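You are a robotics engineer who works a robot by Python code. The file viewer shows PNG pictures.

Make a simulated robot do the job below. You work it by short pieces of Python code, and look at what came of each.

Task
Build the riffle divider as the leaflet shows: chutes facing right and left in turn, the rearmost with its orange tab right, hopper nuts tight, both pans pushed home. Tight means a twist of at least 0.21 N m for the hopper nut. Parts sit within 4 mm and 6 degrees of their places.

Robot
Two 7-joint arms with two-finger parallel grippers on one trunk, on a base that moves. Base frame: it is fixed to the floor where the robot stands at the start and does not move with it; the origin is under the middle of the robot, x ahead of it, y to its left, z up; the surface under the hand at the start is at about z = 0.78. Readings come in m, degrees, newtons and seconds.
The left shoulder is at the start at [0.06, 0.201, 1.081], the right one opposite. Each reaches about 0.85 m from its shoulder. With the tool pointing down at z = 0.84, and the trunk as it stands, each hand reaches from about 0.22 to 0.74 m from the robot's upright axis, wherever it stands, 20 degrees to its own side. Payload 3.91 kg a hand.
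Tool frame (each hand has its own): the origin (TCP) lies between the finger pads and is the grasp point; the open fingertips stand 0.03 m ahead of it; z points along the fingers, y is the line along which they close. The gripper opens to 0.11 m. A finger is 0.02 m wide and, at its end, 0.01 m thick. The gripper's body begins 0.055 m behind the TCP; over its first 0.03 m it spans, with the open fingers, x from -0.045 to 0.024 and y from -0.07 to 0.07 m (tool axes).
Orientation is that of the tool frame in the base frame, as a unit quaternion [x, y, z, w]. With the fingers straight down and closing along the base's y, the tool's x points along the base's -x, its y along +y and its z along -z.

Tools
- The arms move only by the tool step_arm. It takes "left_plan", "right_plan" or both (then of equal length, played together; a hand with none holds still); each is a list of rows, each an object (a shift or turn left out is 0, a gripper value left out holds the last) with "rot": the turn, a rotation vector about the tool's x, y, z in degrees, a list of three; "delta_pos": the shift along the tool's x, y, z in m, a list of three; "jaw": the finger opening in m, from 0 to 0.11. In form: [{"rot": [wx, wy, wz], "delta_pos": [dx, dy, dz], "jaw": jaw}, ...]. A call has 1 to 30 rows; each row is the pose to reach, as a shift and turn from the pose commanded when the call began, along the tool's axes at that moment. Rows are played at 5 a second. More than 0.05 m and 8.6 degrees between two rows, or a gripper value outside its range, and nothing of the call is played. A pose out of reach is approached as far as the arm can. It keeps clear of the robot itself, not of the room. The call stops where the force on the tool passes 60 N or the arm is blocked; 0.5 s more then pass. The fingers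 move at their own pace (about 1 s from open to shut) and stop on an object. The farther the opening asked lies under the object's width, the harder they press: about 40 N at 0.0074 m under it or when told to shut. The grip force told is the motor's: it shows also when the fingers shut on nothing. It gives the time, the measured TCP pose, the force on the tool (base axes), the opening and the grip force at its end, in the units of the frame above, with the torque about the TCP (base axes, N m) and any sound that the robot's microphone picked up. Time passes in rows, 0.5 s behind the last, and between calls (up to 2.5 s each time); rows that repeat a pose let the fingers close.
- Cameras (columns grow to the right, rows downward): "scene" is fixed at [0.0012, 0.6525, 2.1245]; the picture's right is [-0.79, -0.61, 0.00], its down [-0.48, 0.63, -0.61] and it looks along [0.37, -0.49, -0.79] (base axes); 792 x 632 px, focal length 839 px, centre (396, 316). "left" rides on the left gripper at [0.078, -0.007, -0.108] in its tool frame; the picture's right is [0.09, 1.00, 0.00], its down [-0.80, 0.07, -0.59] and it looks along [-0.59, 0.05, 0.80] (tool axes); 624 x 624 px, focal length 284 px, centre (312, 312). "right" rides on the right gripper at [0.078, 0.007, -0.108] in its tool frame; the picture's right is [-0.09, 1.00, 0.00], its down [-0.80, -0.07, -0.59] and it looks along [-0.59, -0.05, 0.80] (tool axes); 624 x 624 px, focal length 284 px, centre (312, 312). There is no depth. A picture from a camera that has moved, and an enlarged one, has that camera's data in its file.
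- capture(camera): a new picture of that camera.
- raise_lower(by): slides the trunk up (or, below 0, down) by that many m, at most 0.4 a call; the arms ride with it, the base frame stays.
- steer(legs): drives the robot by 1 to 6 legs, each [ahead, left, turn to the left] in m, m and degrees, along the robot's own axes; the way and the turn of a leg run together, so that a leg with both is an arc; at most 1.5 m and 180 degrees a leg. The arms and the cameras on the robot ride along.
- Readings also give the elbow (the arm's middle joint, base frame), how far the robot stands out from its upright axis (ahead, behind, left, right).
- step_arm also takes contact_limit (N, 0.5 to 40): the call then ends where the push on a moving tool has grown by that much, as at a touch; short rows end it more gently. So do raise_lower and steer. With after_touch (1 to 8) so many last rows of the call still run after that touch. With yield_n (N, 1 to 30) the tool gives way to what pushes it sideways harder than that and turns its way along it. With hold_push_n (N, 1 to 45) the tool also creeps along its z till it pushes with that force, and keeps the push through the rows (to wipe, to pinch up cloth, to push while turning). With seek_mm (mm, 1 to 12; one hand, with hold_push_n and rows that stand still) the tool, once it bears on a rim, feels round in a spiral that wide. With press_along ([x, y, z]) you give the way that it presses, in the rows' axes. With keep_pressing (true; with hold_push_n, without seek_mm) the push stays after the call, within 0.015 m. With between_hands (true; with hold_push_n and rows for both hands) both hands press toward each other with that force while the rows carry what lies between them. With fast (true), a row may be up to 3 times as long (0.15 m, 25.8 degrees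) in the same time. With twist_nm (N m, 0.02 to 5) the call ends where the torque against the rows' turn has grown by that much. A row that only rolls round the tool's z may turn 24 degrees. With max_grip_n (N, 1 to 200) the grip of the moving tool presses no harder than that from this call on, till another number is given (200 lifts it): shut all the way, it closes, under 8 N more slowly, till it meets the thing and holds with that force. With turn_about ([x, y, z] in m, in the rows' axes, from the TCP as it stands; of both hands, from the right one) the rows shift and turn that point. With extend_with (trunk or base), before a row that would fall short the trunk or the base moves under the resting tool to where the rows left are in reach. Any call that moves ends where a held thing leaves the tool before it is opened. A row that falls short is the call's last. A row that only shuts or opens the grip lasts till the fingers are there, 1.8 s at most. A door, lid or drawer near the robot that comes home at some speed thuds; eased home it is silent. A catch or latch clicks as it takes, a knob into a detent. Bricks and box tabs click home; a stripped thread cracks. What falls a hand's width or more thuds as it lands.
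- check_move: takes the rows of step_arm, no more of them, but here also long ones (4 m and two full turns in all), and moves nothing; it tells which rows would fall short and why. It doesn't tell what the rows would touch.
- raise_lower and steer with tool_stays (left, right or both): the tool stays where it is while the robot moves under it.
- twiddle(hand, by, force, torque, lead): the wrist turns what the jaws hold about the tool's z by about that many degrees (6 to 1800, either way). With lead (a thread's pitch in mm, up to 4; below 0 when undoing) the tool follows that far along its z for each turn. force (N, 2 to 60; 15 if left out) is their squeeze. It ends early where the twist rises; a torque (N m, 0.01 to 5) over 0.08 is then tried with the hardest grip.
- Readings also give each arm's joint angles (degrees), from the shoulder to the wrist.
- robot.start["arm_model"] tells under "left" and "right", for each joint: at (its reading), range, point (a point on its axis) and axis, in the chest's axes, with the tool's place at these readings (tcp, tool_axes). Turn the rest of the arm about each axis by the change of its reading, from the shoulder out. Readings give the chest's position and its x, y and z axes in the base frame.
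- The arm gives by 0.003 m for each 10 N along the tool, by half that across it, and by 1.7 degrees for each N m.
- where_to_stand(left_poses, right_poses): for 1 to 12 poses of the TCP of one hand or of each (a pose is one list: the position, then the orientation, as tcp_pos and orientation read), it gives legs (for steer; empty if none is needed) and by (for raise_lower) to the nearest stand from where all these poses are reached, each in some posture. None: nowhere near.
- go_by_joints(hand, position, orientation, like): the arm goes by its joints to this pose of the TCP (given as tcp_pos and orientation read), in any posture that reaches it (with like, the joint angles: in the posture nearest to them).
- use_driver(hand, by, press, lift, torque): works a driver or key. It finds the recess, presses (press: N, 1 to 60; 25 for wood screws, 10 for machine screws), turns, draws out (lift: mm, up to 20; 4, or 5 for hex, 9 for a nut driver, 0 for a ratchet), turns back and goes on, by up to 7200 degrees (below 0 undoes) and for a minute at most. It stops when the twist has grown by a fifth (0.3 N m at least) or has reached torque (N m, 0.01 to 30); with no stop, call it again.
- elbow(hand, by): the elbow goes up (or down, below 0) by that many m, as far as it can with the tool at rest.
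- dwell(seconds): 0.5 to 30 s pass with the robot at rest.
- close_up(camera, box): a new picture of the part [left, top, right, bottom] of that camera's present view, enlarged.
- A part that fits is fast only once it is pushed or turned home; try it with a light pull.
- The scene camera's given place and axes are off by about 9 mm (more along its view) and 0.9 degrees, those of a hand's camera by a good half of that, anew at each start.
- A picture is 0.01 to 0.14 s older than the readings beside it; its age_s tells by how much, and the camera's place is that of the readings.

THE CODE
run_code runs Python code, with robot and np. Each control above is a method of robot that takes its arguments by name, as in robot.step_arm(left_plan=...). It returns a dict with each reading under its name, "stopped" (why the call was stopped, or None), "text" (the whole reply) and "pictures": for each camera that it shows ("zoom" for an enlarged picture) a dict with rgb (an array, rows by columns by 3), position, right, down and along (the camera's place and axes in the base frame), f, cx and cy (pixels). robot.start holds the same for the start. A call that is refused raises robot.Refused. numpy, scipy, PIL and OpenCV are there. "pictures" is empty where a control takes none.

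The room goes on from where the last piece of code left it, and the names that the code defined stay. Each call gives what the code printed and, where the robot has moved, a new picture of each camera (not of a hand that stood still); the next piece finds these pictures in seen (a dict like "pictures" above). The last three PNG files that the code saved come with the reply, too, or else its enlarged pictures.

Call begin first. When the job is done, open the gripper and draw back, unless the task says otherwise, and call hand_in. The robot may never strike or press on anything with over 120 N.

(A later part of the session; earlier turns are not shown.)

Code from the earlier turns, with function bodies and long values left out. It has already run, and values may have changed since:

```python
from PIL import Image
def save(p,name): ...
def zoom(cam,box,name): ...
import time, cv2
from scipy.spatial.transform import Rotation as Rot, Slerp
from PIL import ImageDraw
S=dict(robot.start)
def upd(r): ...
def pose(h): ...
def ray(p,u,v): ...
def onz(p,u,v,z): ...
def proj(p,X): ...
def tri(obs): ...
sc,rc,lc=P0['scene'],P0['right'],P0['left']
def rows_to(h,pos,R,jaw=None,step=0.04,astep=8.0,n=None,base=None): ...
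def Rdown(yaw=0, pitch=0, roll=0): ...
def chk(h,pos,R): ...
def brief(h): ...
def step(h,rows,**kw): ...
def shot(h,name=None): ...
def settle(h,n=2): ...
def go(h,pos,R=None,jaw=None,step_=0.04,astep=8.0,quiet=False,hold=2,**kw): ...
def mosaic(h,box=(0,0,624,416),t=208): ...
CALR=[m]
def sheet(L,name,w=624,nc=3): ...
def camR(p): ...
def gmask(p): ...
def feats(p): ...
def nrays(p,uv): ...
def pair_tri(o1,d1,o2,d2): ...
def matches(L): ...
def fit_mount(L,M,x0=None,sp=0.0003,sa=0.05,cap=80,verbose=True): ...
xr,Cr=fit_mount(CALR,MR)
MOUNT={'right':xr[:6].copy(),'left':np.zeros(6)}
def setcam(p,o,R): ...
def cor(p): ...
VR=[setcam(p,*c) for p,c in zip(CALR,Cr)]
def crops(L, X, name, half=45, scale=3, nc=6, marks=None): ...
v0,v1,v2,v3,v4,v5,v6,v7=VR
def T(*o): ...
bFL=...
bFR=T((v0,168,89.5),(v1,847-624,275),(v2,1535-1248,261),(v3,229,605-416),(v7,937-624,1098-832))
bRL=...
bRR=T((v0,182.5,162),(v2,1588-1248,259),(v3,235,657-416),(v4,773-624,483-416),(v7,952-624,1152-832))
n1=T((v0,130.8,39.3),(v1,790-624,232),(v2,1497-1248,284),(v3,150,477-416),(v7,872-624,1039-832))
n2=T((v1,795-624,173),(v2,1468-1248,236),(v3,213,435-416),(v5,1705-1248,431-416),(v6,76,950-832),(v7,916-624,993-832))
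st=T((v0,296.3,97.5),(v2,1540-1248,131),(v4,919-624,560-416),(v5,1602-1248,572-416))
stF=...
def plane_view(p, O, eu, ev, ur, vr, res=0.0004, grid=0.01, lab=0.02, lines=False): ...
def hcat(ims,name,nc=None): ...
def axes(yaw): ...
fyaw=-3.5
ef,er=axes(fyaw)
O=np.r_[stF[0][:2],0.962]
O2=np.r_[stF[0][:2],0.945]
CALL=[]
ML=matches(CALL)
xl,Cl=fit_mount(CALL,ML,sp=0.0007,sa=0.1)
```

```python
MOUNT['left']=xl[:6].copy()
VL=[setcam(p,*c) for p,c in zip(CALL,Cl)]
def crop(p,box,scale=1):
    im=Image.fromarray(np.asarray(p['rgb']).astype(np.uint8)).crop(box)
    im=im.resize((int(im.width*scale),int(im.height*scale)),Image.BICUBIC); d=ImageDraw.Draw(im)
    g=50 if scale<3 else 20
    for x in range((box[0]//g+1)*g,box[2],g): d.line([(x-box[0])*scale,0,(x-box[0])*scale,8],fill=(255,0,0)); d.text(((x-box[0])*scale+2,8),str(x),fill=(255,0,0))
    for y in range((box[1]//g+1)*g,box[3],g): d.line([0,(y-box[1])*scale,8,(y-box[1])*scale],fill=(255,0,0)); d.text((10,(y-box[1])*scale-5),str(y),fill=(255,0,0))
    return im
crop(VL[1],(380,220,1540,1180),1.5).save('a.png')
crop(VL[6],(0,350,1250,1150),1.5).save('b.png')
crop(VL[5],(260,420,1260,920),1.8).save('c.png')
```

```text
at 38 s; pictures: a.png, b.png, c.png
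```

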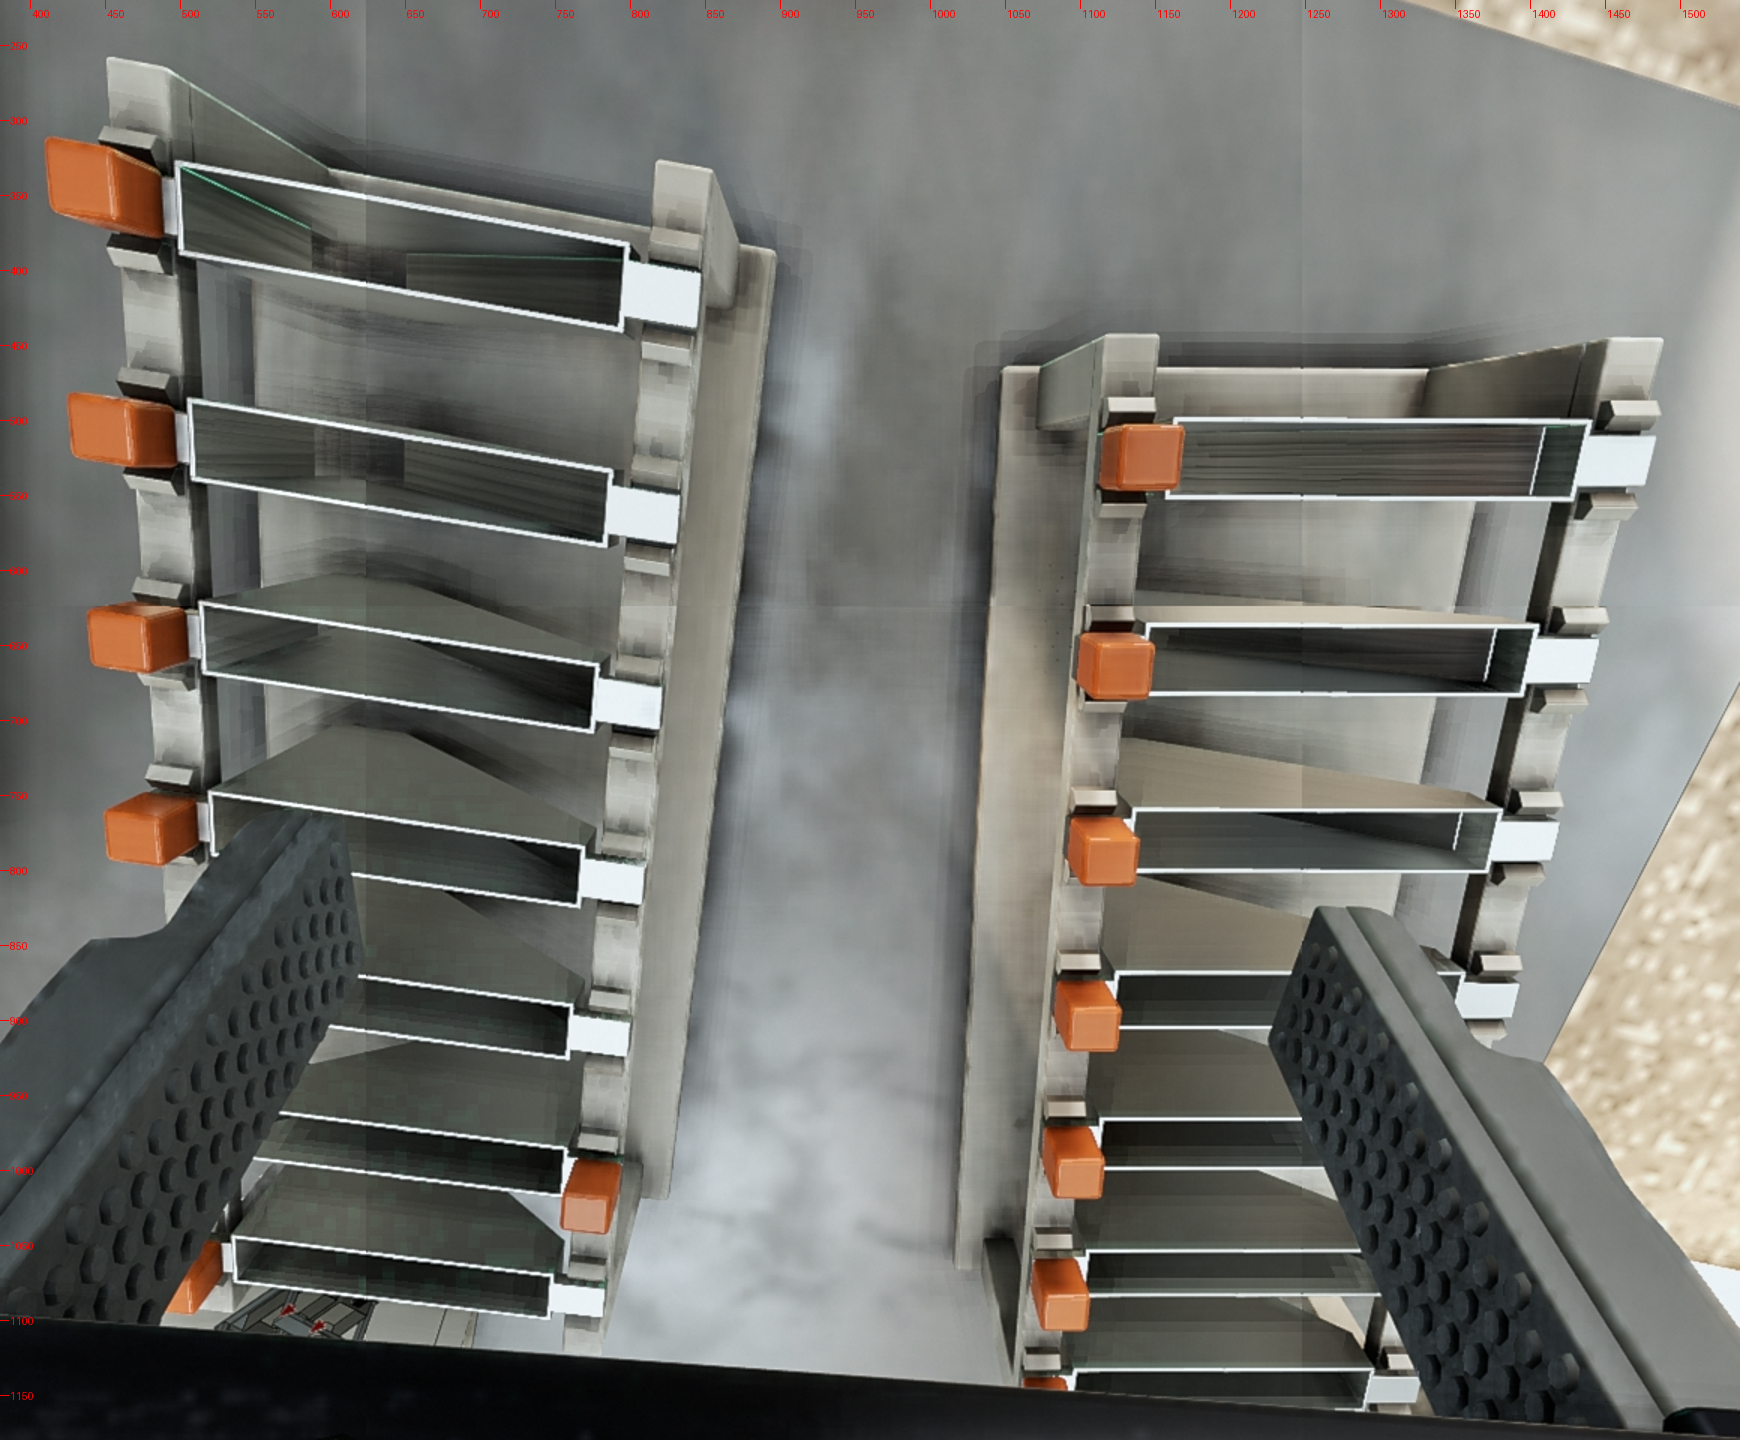

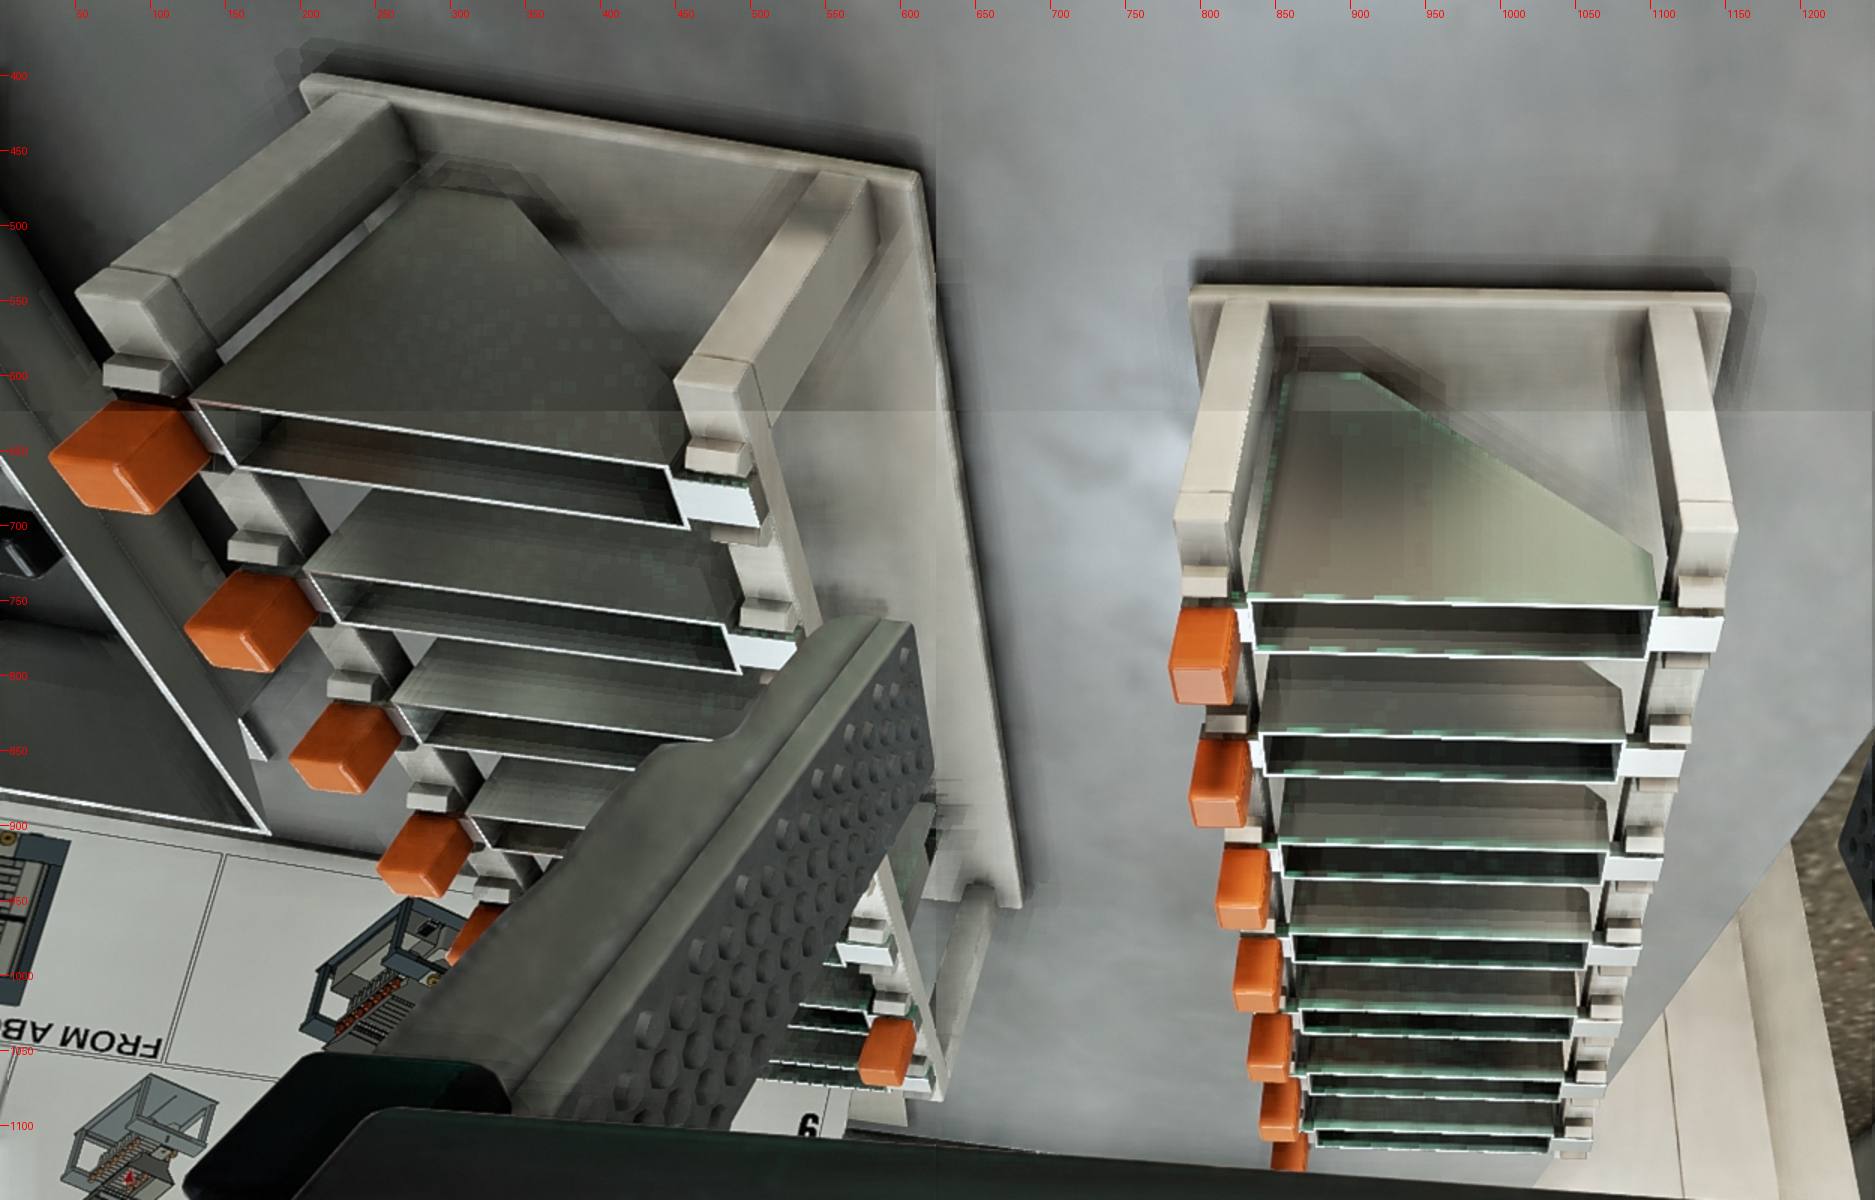

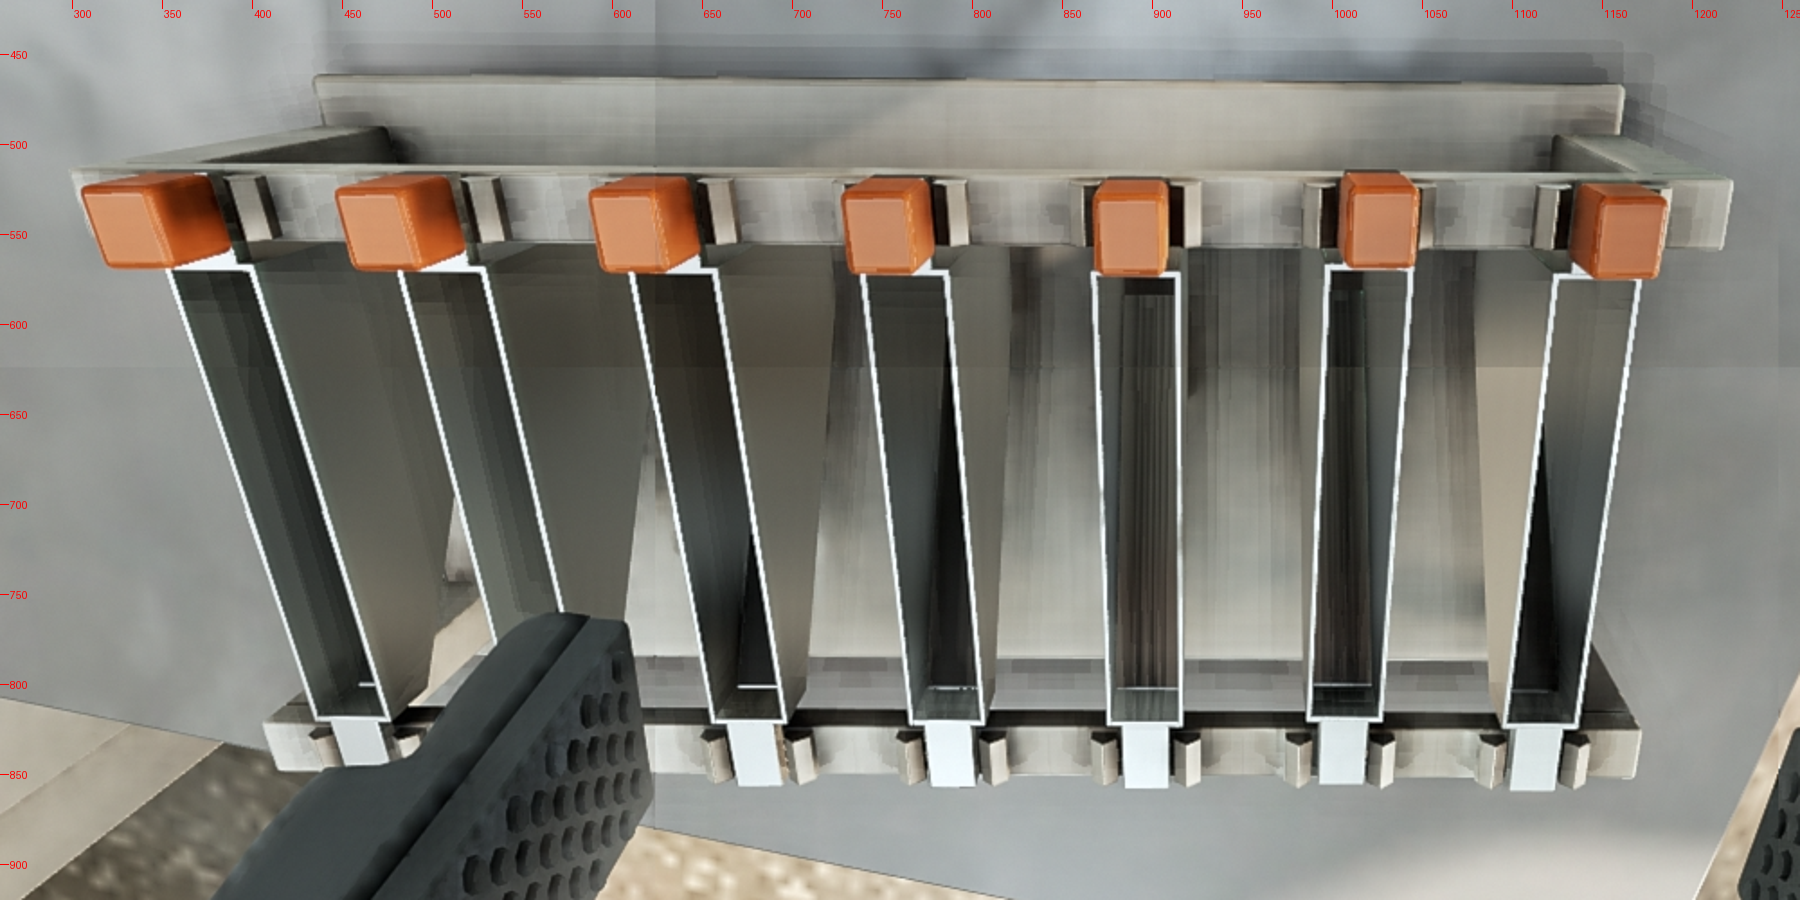

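```python
A=lambda u,v:(VL[1],380+u/1.5,220+v/1.5)
B=lambda u,v:(VL[6],0+u/1.5,350+v/1.5)
C=lambda u,v:(VL[5],260+u/1.8,420+v/1.8)
pts=dict(FR=tri([A(1175,419),B(1250,600),C(1641,278)]),FL=tri([A(1590,421),B(1656,607),C(1578,727)]),RL=tri([A(1575,499),B(1648,658),C(1505,726)]),RR=tri([A(1167,497),B(1256,652),C(1556,276)]),
 tab=tri([A(1154,459),B(1201,684),C(1630,238)]),lugF=tri([A(1656,436),B(1723,617),C(1554,791)]),lugR=tri([A(1648,486),B(1718,651),C(1510,790)]),
 rail=tri([A(1106,335),B(1174,521),C(1733,182)]), base=tri([A(1003,367),B(1189,298),C(1622,87)]))
for k,v in pts.items(): print(k,v)
e=pts['FL'][0]+pts['RL'][0]-pts['FR'][0]-pts['RR'][0]; yawA=np.degrees(np.arctan2(e[1],e[0]))-90; print('yawA',yawA)
efA,erA=axes(yawA); cA0=(pts['FL'][0]+pts['RL'][0]+pts['FR'][0]+pts['RR'][0])/4; print(cA0)
Z=np.array([0,0,1.])
im1=plane_view(VL[6],cA0-efA*0.0078,erA,Z,(-0.075,0.075),(-0.11,0.04),res=0.0002,lines=True,lab=0.01)
im2=plane_view(VL[1],cA0,erA,efA,(-0.075,0.075),(-0.04,0.11),res=0.0002,lines=True,lab=0.01)
im3=plane_view(VL[5],cA0,erA,efA,(-0.075,0.075),(-0.04,0.11),res=0.0002,lines=True,lab=0.01)
im4=plane_view(VL[5],np.r_[cA0[:2],pts['tab'][0][2]],erA,efA,(-0.075,0.075),(-0.04,0.11),res=0.0002,lines=True,lab=0.01)
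hcat([im1,im2,im3,im4],'a.png',nc=2)
```

```text
FR (array([0.4857, 0.2703, 0.8903]), [0.0002, 0.0003, 0.0001])
FL (array([0.4775, 0.3593, 0.8902]), [0.0001, 0.0001, 0.0001])
RL (array([0.4928, 0.3612, 0.8896]), [0.0004, 0.0001, 0.0003])
RR (array([0.501 , 0.2716, 0.8901]), [0.0001, 0.0002, 0.0001])
tab (array([0.4942, 0.2621, 0.9095]), [0.0006, 0.0002, 0.0004])
lugF (array([0.4791, 0.3749, 0.8896]), [0.0001, 0.0003, 0.0002])
lugR (array([0.4888, 0.3762, 0.8897]), [0.0004, 0.0001, 0.0005])
rail (array([0.4712, 0.2536, 0.8842]), [0.0002, 0.0002, 0.0001])
base (array([0.4723, 0.2437, 0.7904]), [0.0005, 0.0003, 0.0003])
yawA 5.246690807268905
[0.4893 0.3156 0.8901]
at 38 s; pictures: a.png
```

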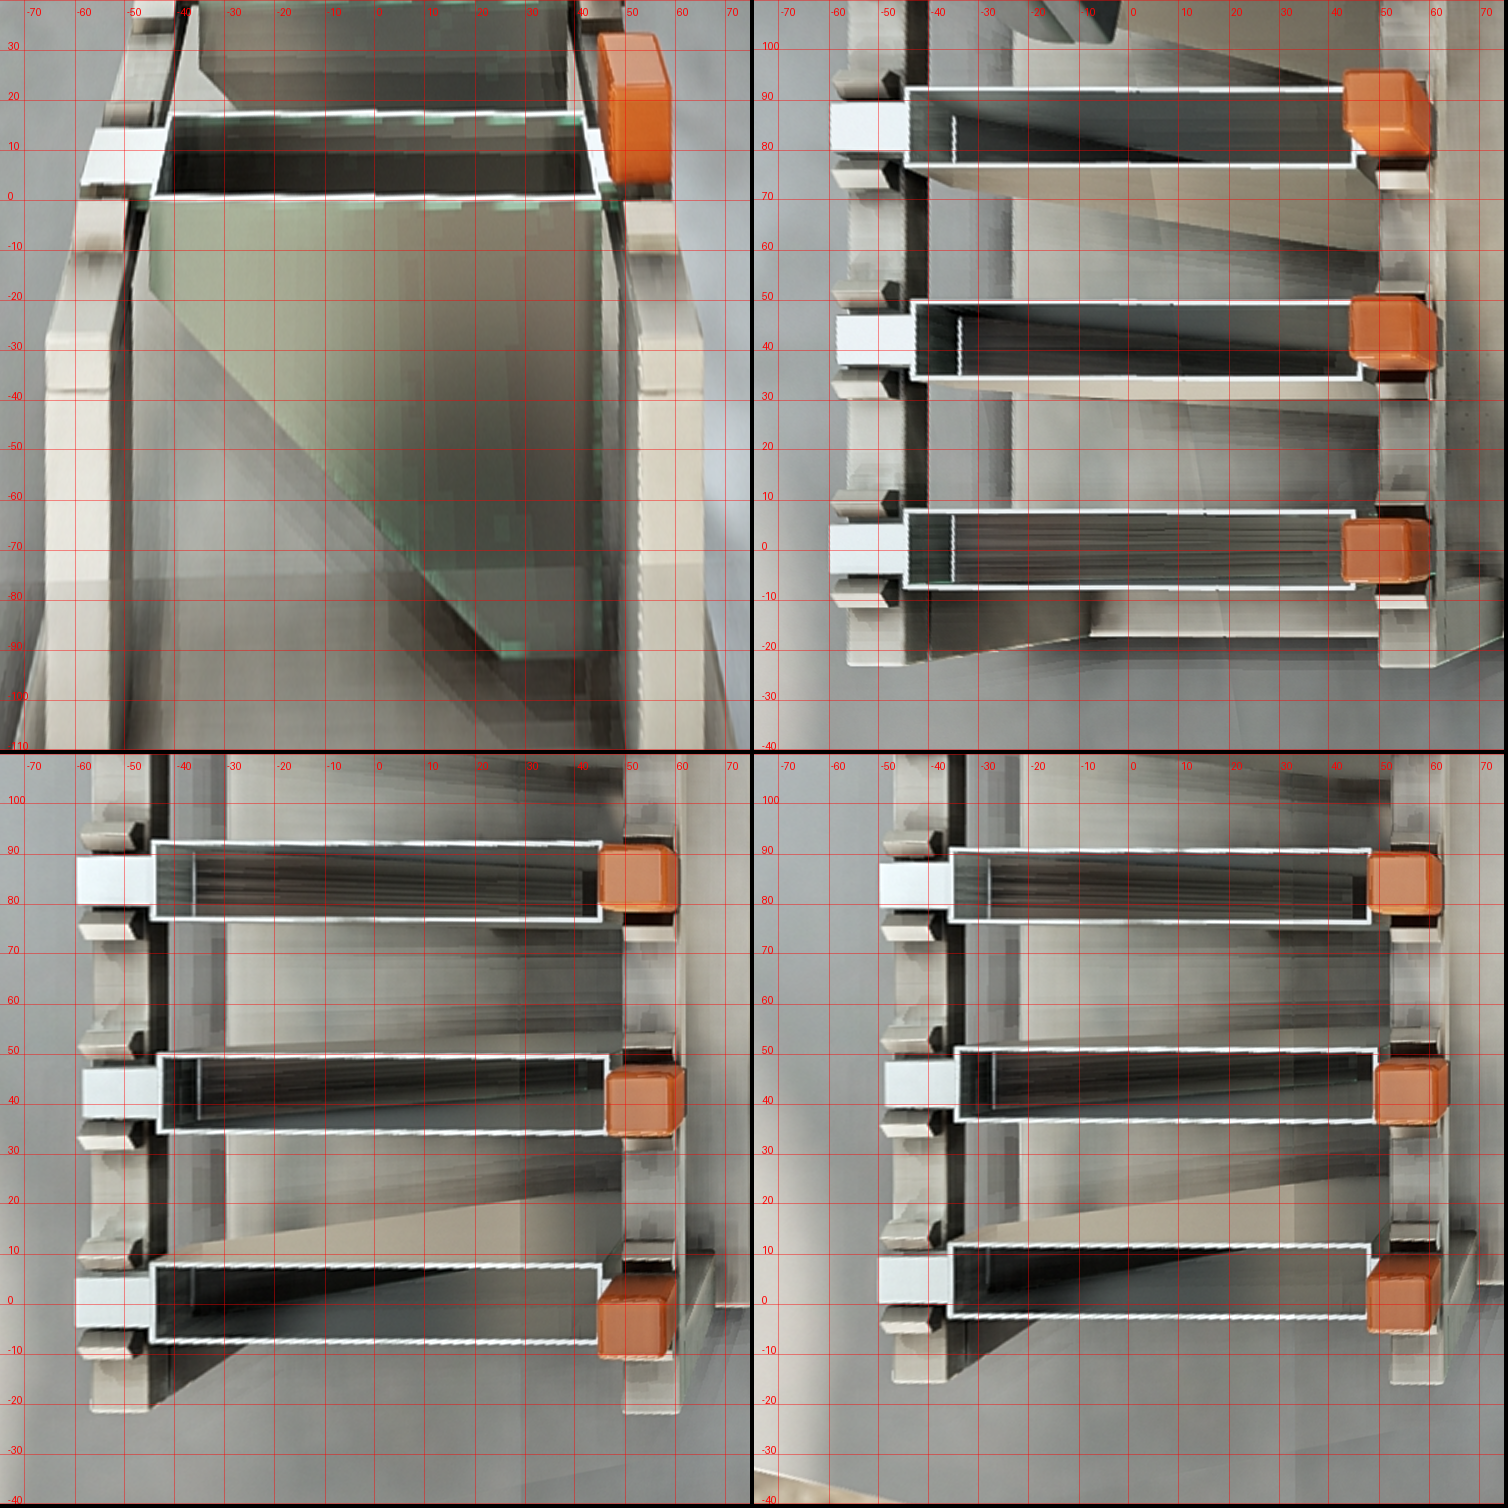

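```python
go('left',[0.42,0.25,1.12],Rdown(0,0))
print(chk('left',[0.45,0.30,1.10],Rdown(150,0))[:200])
print(chk('left',[0.45,0.30,1.10],Rdown(-130,0))[:200])
go('left',[0.45,0.30,1.10],Rdown(-70,0))
go('left',[0.45,0.30,1.10],Rdown(-125,0))
b1=cor(mosaic('left')); save(b1,'a.png')
sz=zoom('scene',[440,330,792,632],'b.png')
```

```text
left at [0.4238 0.2508 1.1183] err mm [ 3.8  0.8 -1.7] deg [-0.11  0.11 -0.23] F [0.3, 1.4, 0.2] w 0.1102
every row is in reach
every row is in reach
left at [0.4497 0.2992 1.1008] err mm [-0.3 -0.8  0.8] deg [-0.07 -0.09 -0.05] F [0.4, -0.1, 0.3] w 0.1102
left at [0.4493 0.3018 1.0988] err mm [-0.7  1.8 -1.2] deg [ 0.2   0.36 -0.08] F [-0.1, -0.9, 0.6] w 0.1102
at 44 s; pictures: scene, left, a.png, b.png
```

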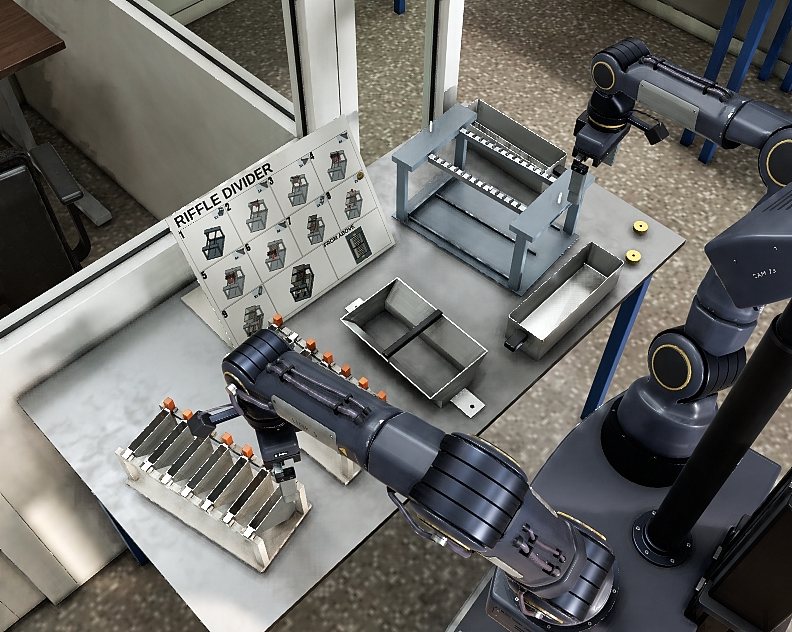

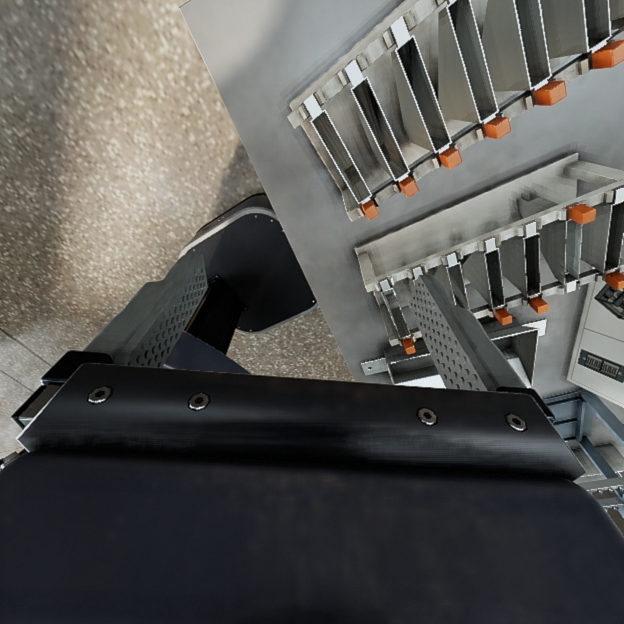

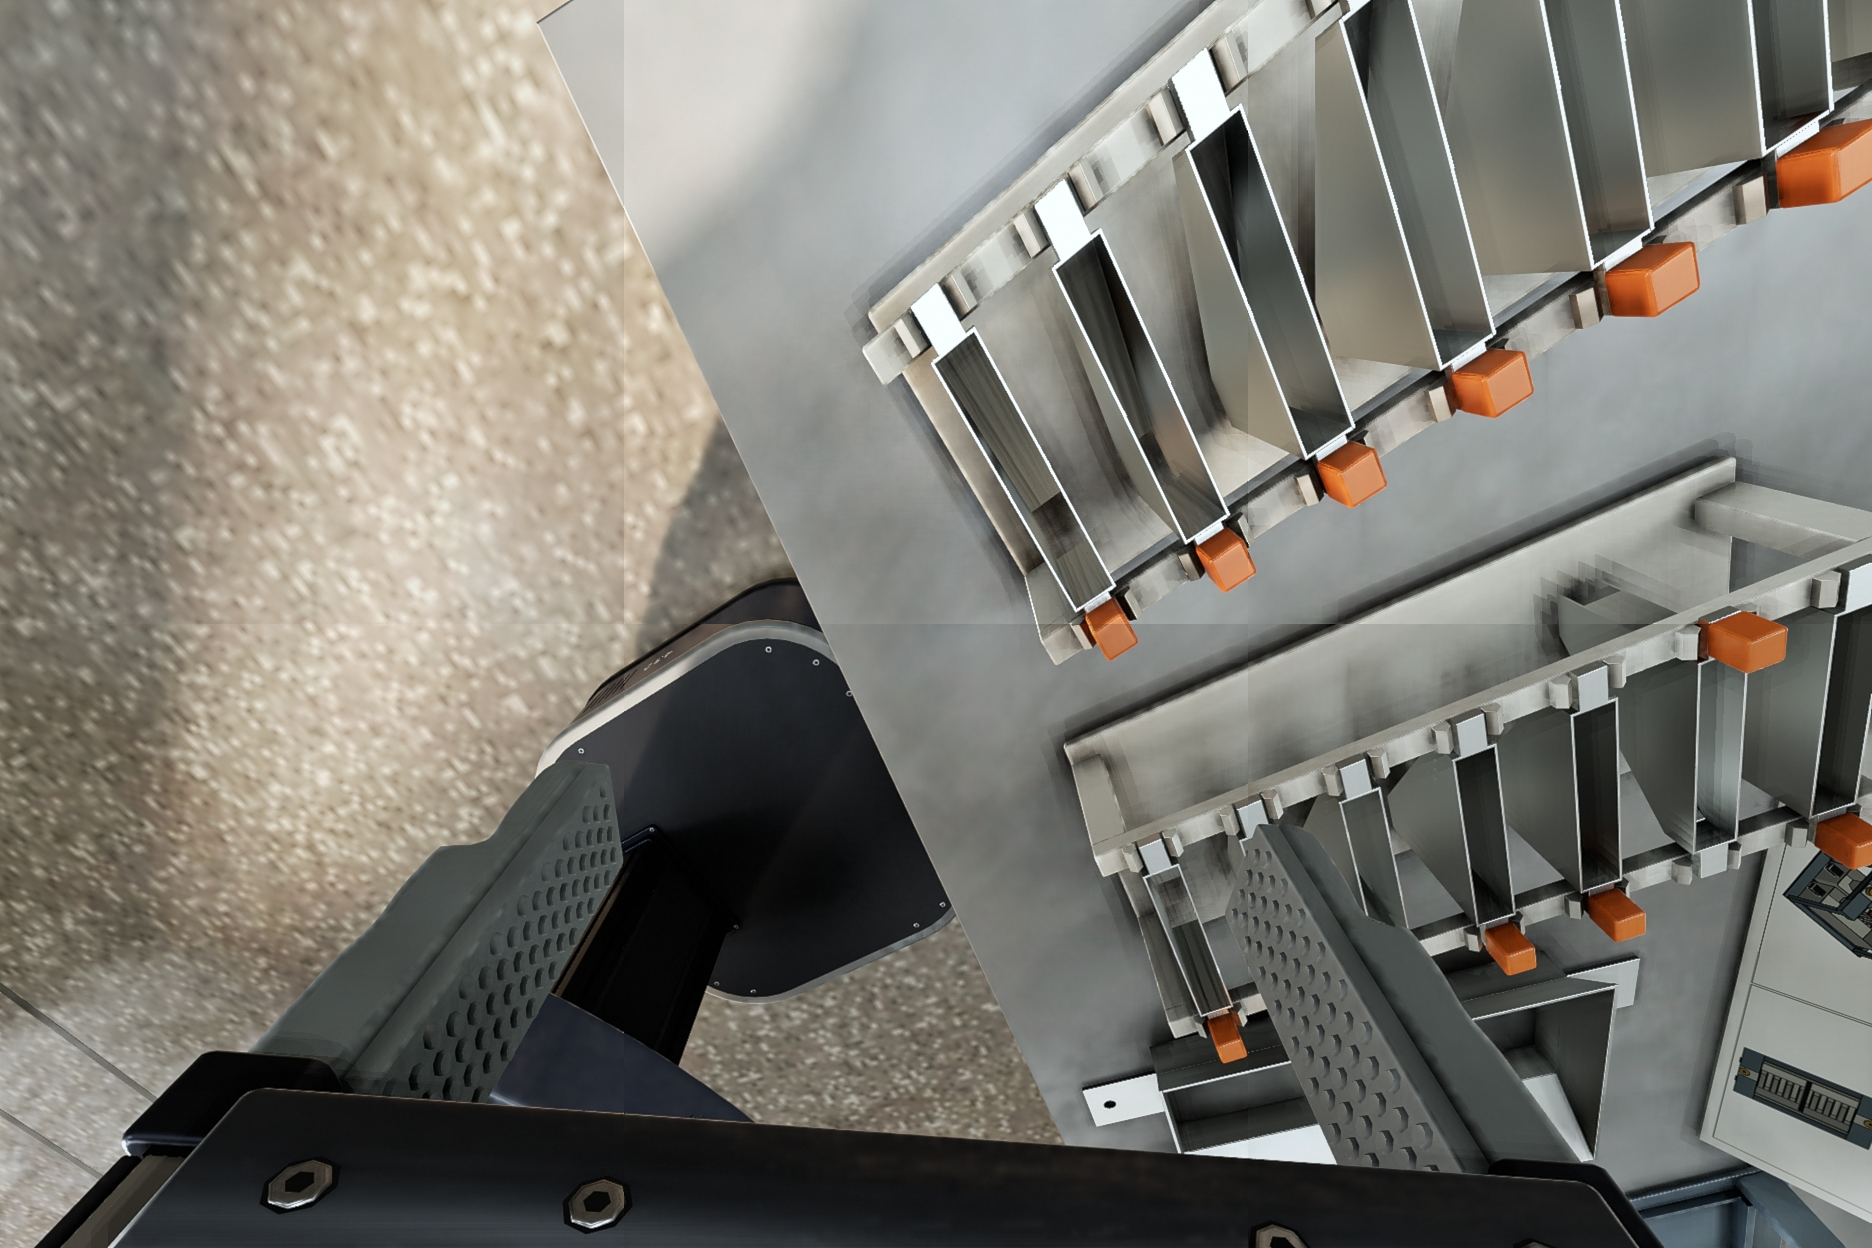

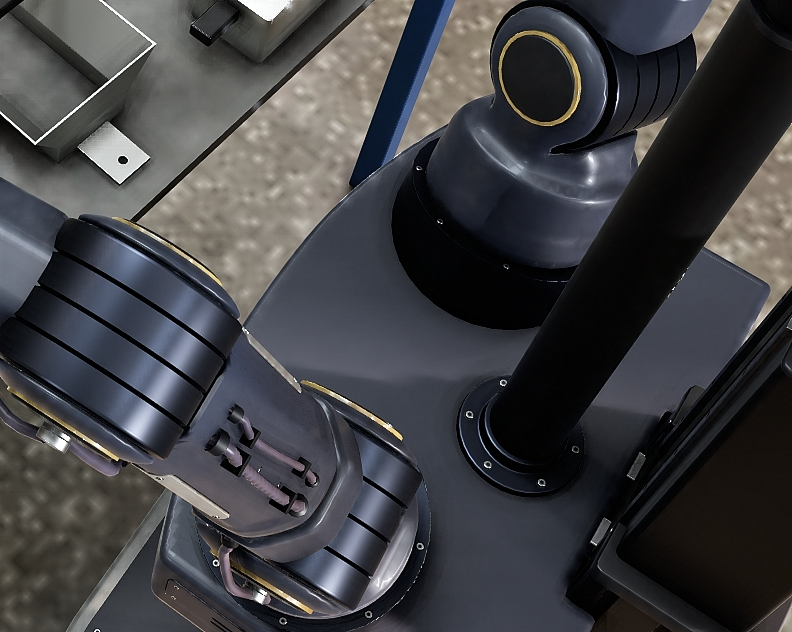

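```python
for z in (0.85,0.9):
    print(z,[np.round(onz(sz,u,v,z)[:2],3) for u,v in [(245,320),(300,250),(380,170),(440,130),(160,540),(770,285)]])
tc1=T((VR[1],726-624,211),(VR[7],827-624,987-832)); print('table corner right',tc1)
tc2=tri([(VL[0],535*3,181*3),(VL[1],(1193-624)*3,114*3),(VL[4],(1119-624)*3,(676-416)*3),(VL[5],(1638-1248)*3,(745-416)*3),(VL[6],517*3,(969-832)*3),(b1,537,22)]); print('table corner left',tc2)
print('legs',onz(VL[6],380*3,(868-832)*3,0.0),onz(sc,588,418,0.0),onz(rc,200,117,0),onz(lc,92,73,0.0))
print('base front',[np.round(onz(lc,u,v,0.3)[:2],3) for u,v in [(290,80),(200,30),(375,30),(230,68),(345,75)]])
def tp(pos,R): return [float(x) for x in pos]+[float(x) for x in R.as_quat()]
fr=[tp([0.711,-0.545,z],Rdown(-93)) for z in (0.99,1.10)]+[tp([0.70,-0.437,z],Rdown(87)) for z in (0.99,1.10)]+[tp([0.49,-0.535,z],Rdown(-93)) for z in (0.99,1.10)]
print(robot.where_to_stand(right_poses=fr)['text'])
rk=[tp([0.745,0.285,z],Rdown(-85)) for z in (0.92,1.03)]+[tp([0.494,0.262,z],Rdown(-85)) for z in (0.92,1.03)]
print(robot.where_to_stand(right_poses=rk)['text'])
rk=[tp([0.73,0.03,z],Rdown(-93)) for z in (0.92,1.03)]+[tp([0.47,0.05,z],Rdown(-93)) for z in (0.92,1.03)]
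print(robot.where_to_stand(right_poses=rk)['text'])
print(robot.where_to_stand(right_poses=rk+fr)['text'])
```

```text
0.85 [array([0.208, 0.013]), array([ 0.205, -0.068]), array([ 0.19 , -0.175]), array([ 0.169, -0.241]), array([0.164, 0.202]), array([-0.112, -0.27 ])]
0.9 [array([0.2  , 0.038]), array([ 0.197, -0.04 ]), array([ 0.183, -0.142]), array([ 0.163, -0.206]), array([0.157, 0.219]), array([-0.108, -0.234])]
table corner right (array([ 0.2364, -0.7184,  0.789 ]), [0.0008, 0.0008])
table corner left (array([0.4021, 0.5083, 0.7787]), [0.0007, 0.0007, 0.0006, 0.0006, 0.0012, 0.0009])
legs [0.4383 0.4609 0.    ] [ 0.322  -0.6934  0.    ] [ 0.2802 -0.6694  0.    ] [ 0.2705 -0.668  -0.    ]
base front [array([0.242, 0.036]), array([ 0.165, -0.191]), array([0.127, 0.243]), array([ 0.232, -0.123]), array([0.219, 0.182])]
legs: [[0.075, -0.15, 0.0], [0.0, 0.0, 60.0]]
by: 0.0
legs: [[0.15, 0.225, 0.0], [0.0, 0.0, 30.0]]
by: 0.0
legs: [[0.15, 0.15, 0.0], [0.0, 0.0, 15.0]]
by: 0.0
legs: [[0.075, -0.15, 0.0], [0.0, 0.0, 60.0]]
by: 0.0
at 44 s; pictures: scene
```

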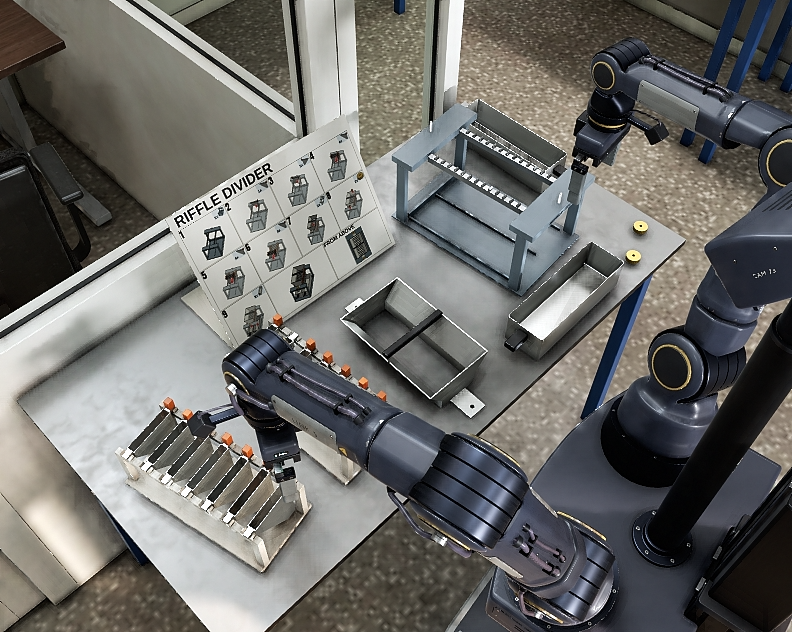

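```python
VL.append(b1)
def orange_blobs(p):
    rgb=np.asarray(p['rgb']).astype(np.float32); r,g,b=rgb[...,0],rgb[...,1],rgb[...,2]
    m=((r>110)&(r>1.35*g)&(r>1.8*b)).astype(np.uint8)
    n,lab,st,cen=cv2.connectedComponentsWithStats(m)
    return [(cen[i]+0.5,st[i,4]) for i in range(1,n) if st[i,4]>500]
for p in VL:
    print(p['id'],[tuple(np.round(onz(p,c[0],c[1],0.900)[:2],4)) for c,a in orange_blobs(p)].__repr__().replace('np.float64',''))
ex=np.array([1.,0,0]);ey=np.array([0,-1.,0])
hcat([plane_view(p,[0,0,0.890],ey,ex,(-0.18,0.0),(0.42,0.75),res=0.0004,lines=True) for p in (VL[1],VL[3],VL[2],VL[4])],'a.png')
```

```text
10 [((0.4686), (0.0512)), ((0.4947), (0.2622)), ((0.5378), (0.2647)), ((0.5791), (0.2697)), ((0.642), (0.0403)), ((0.6217), (0.2736)), ((0.6643), (0.2776)), ((0.6856), (0.1496))]
11 [((0.4664), (0.0516)), ((0.5091), (0.0474)), ((0.4942), (0.2623)), ((0.5507), (0.0455)), ((0.5362), (0.2646)), ((0.5943), (0.0436)), ((0.5786), (0.2698)), ((0.6209), (0.2736)), ((0.6632), (0.2775)), ((0.6821), (0.1505)), ((0.7236), (0.0404)), ((0.706), (0.2817))]
12 [((0.4951), (0.2618)), ((0.5369), (0.2642)), ((0.5788), (0.2694)), ((0.6184), (0.2732)), ((0.5512), (0.0433)), ((0.595), (0.0413)), ((0.6857), (0.1491)), ((0.6401), (0.0374))]
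13 [((0.4942), (0.2605)), ((0.536), (0.2636)), ((0.5785), (0.2682)), ((0.6206), (0.2722)), ((0.6627), (0.2762)), ((0.7048), (0.2801)), ((0.7473), (0.2842)), ((0.6826), (0.1504)), ((0.4658), (0.0513)), ((0.5085), (0.048)), ((0.5501), (0.0456)), ((0.5937), (0.0432)), ((0.6373), (0.0406))]
14 [((0.5944), (0.0427)), ((0.6387), (0.0387)), ((0.7226), (0.0388)), ((0.494), (0.2621)), ((0.5362), (0.2645)), ((0.6826), (0.15)), ((0.5784), (0.2696)), ((0.6209), (0.2735)), ((0.6632), (0.2774)), ((0.7061), (0.2815)), ((0.749), (0.2856))]
15 [((0.7486), (0.2853)), ((0.7055), (0.2811)), ((0.5359), (0.2642)), ((0.663), (0.2771)), ((0.6207), (0.2732)), ((0.5786), (0.2694)), ((0.4934), (0.2619))]
16 [((0.4689), (0.0496)), ((0.5157), (0.0435)), ((0.4916), (0.2622)), ((0.5545), (0.0432)), ((0.5372), (0.264)), ((0.5973), (0.0413)), ((0.5788), (0.2692)), ((0.662), (0.277)), ((0.6866), (0.1489))]
17 [((0.4695), (0.0536)), ((0.4949), (0.2628)), ((0.5374), (0.2653)), ((0.5946), (0.0458)), ((0.5792), (0.2701)), ((0.6216), (0.274)), ((0.6798), (0.1504))]
18 [((0.7025), (0.2809)), ((0.6634), (0.2759)), ((0.6213), (0.2722)), ((0.5792), (0.2682)), ((0.5367), (0.2629)), ((0.4944), (0.2606)), ((0.6855), (0.1485)), ((0.7227), (0.0332)), ((0.6395), (0.037)), ((0.5947), (0.0403)), ((0.4667), (0.0469))]
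at 44 s; pictures: a.png
```

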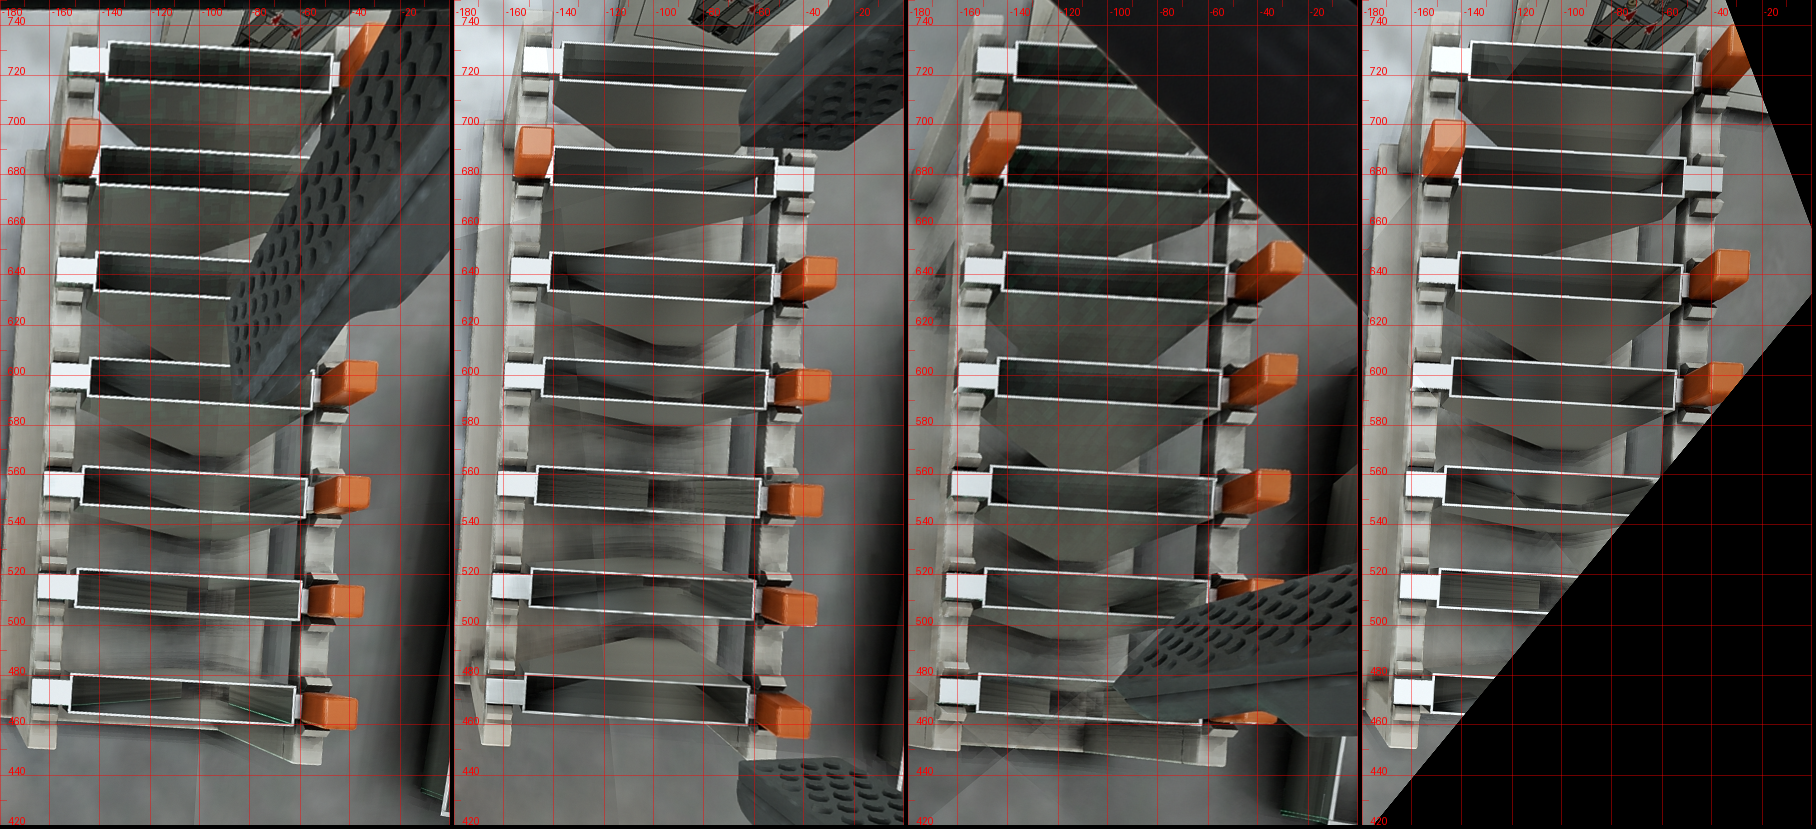

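```python
TABS={'A0':(0.4942,0.2621),'A1':(0.5362,0.2645),'A2':(0.5786,0.2696),'A3':(0.6208,0.2734),'A4':(0.6631,0.2773),'A5':(0.7057,0.2813),'A6':(0.7485,0.2853),
      'B0':(0.4664,0.0516),'B1':(0.509,0.0478),'B2':(0.5505,0.0455),'B3':(0.594,0.043),'B4':(0.6375,0.0405),'B5':(0.6825,0.150),'B6':(0.7225,0.038)}
yawB=-3.0; efB,erB=axes(yawB); cB0=np.r_[TABS['B0'],0.890]-erB*0.054
im1=plane_view(VL[7],cB0-efB*0.008,erB,Z,(-0.075,0.075),(-0.11,0.04),res=0.0003,lines=True,lab=0.02)
im1.save('a.png')
lb=tri([(VR[0],1213,913),(VR[1],(1137-624)*3,215*3),(sc,397,246)]); print('leaflet bottom right',lb)
print('FROM ABOVE nut bottom',tri([(b1,1864,1131),(VL[1],(640-624)*3,(322)*3)]))
print(onz(sc,237,352,0.785),onz(sc,397,246,0.785),onz(sc,181,297,0.783))
for z in (0.95,1.0,1.05): print(z,onz(sc,345,115,z),onz(sc,166,215,z))
print(onz(b1,1702,1137,0.785))
```

```text
leaflet bottom right (array([ 0.7335, -0.3222,  0.7804]), [0.006, 0.005, 0.0108])
FROM ABOVE nut bottom (array([ 0.6752, -0.0774,  0.9504]), [0.0178, 0.0178])
[0.8222 0.0889 0.785 ] [ 0.7433 -0.3232  0.785 ] [1.0117 0.0577 0.783 ]
0.95 [ 0.9745 -0.4401  0.95  ] [1.0596 0.0055 0.95  ]
1.0 [ 0.9331 -0.3935  1.    ] [1.0145 0.033  1.    ]
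1.05 [ 0.8916 -0.347   1.05  ] [0.9695 0.0606 1.05  ]
[ 0.728 -0.329  0.785]
at 44 s; pictures: a.png
```

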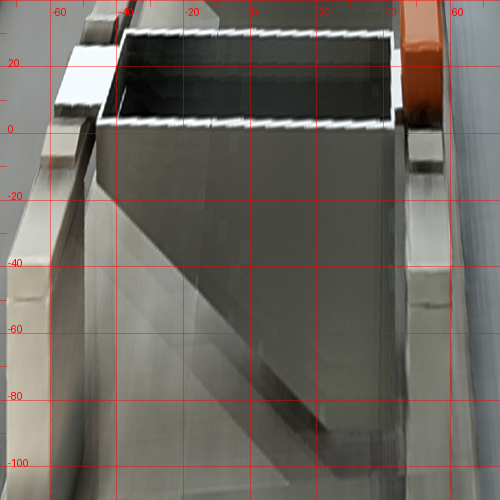

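```python
go('left',[0.40,0.33,1.16],Rdown(-60,0))
go('left',[0.28,0.36,1.16],Rdown(10,0))
go('right',[0.36,-0.25,1.16],Rdown(0,0))
def drive_to(x,y,hd=0,**kw):
    bx,by,bh=S['robot x, y, heading']; a=np.radians(bh); d=np.array([x-bx,y-by])
    leg=[float(d[0]*np.cos(a)+d[1]*np.sin(a)),float(-d[0]*np.sin(a)+d[1]*np.cos(a)),float(hd-bh)]
    r=upd(robot.steer(legs=[leg],**kw)); print('base',S['robot x, y, heading'],'stop',r['stopped'],'t',S['time'])
    return r
r=drive_to(0.04,-0.28,0); print(r['text'])
```

```text
left at [0.3997 0.3282 1.1588] err mm [-0.3 -1.8 -1.2] deg [-0.13 -0.45  0.16] F [-0.4, 0.8, -0.8] w 0.1102
left at [0.2808 0.3619 1.1617] err mm [0.8 1.9 1.7] deg [ 0.11  0.01 -0.02] F [0.6, -0.3, -0.5] w 0.1102
right at [ 0.3642 -0.2503  1.1566] err mm [ 4.2 -0.3 -3.4] deg [-0.11  0.23 -0.11] F [-0.5, -0.4, -0.9] w 0.11
base [0.0373, -0.2793, 0.1] stop None t 53.1
time: 53.1
left_tcp_pos: [0.3186, 0.0806, 1.1622]
left_orientation: [-0.087, 0.996, 0.001, 0.0]
left_wrist_force: [0.5, -0.1, 0.1]
left_torque: [0.02, 0.0, 0.0]
left_width: 0.1102
left_grip_force: 0.0
left_joint angles: [4.3, -14.9, -6.8, 105.4, -21.6, 85.7, 0.0]
left_elbow: [0.0112, 0.0265, 1.3929]
right_tcp_pos: [0.4001, -0.5302, 1.1568]
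right_orientation: [0.0, 1.0, -0.003, 0.0]
right_wrist_force: [0.4, 0.9, -0.8]
right_torque: [-0.02, 0.01, -0.02]
right_width: 0.11
right_grip_force: 0.0
right_joint angles: [9.2, 0.0, 18.9, 100.5, -20.1, 83.4, 12.7]
right_elbow: [0.097, -0.5953, 1.398]
trunk travel left (down, up): [-0.525, 0.065]
robot x, y, heading: [0.0373, -0.2793, 0.1]
stands out: [0.409, 0.287, 0.433, 0.385]
chest position: [0.039, -0.2809, 1.0811]
chest axes: [[1.0, 0.0001, -0.0008], [-0.0001, 1.0, 0.0], [0.0008, 0.0, 1.0]]
at 53 s; pictures: scene, right, left
```

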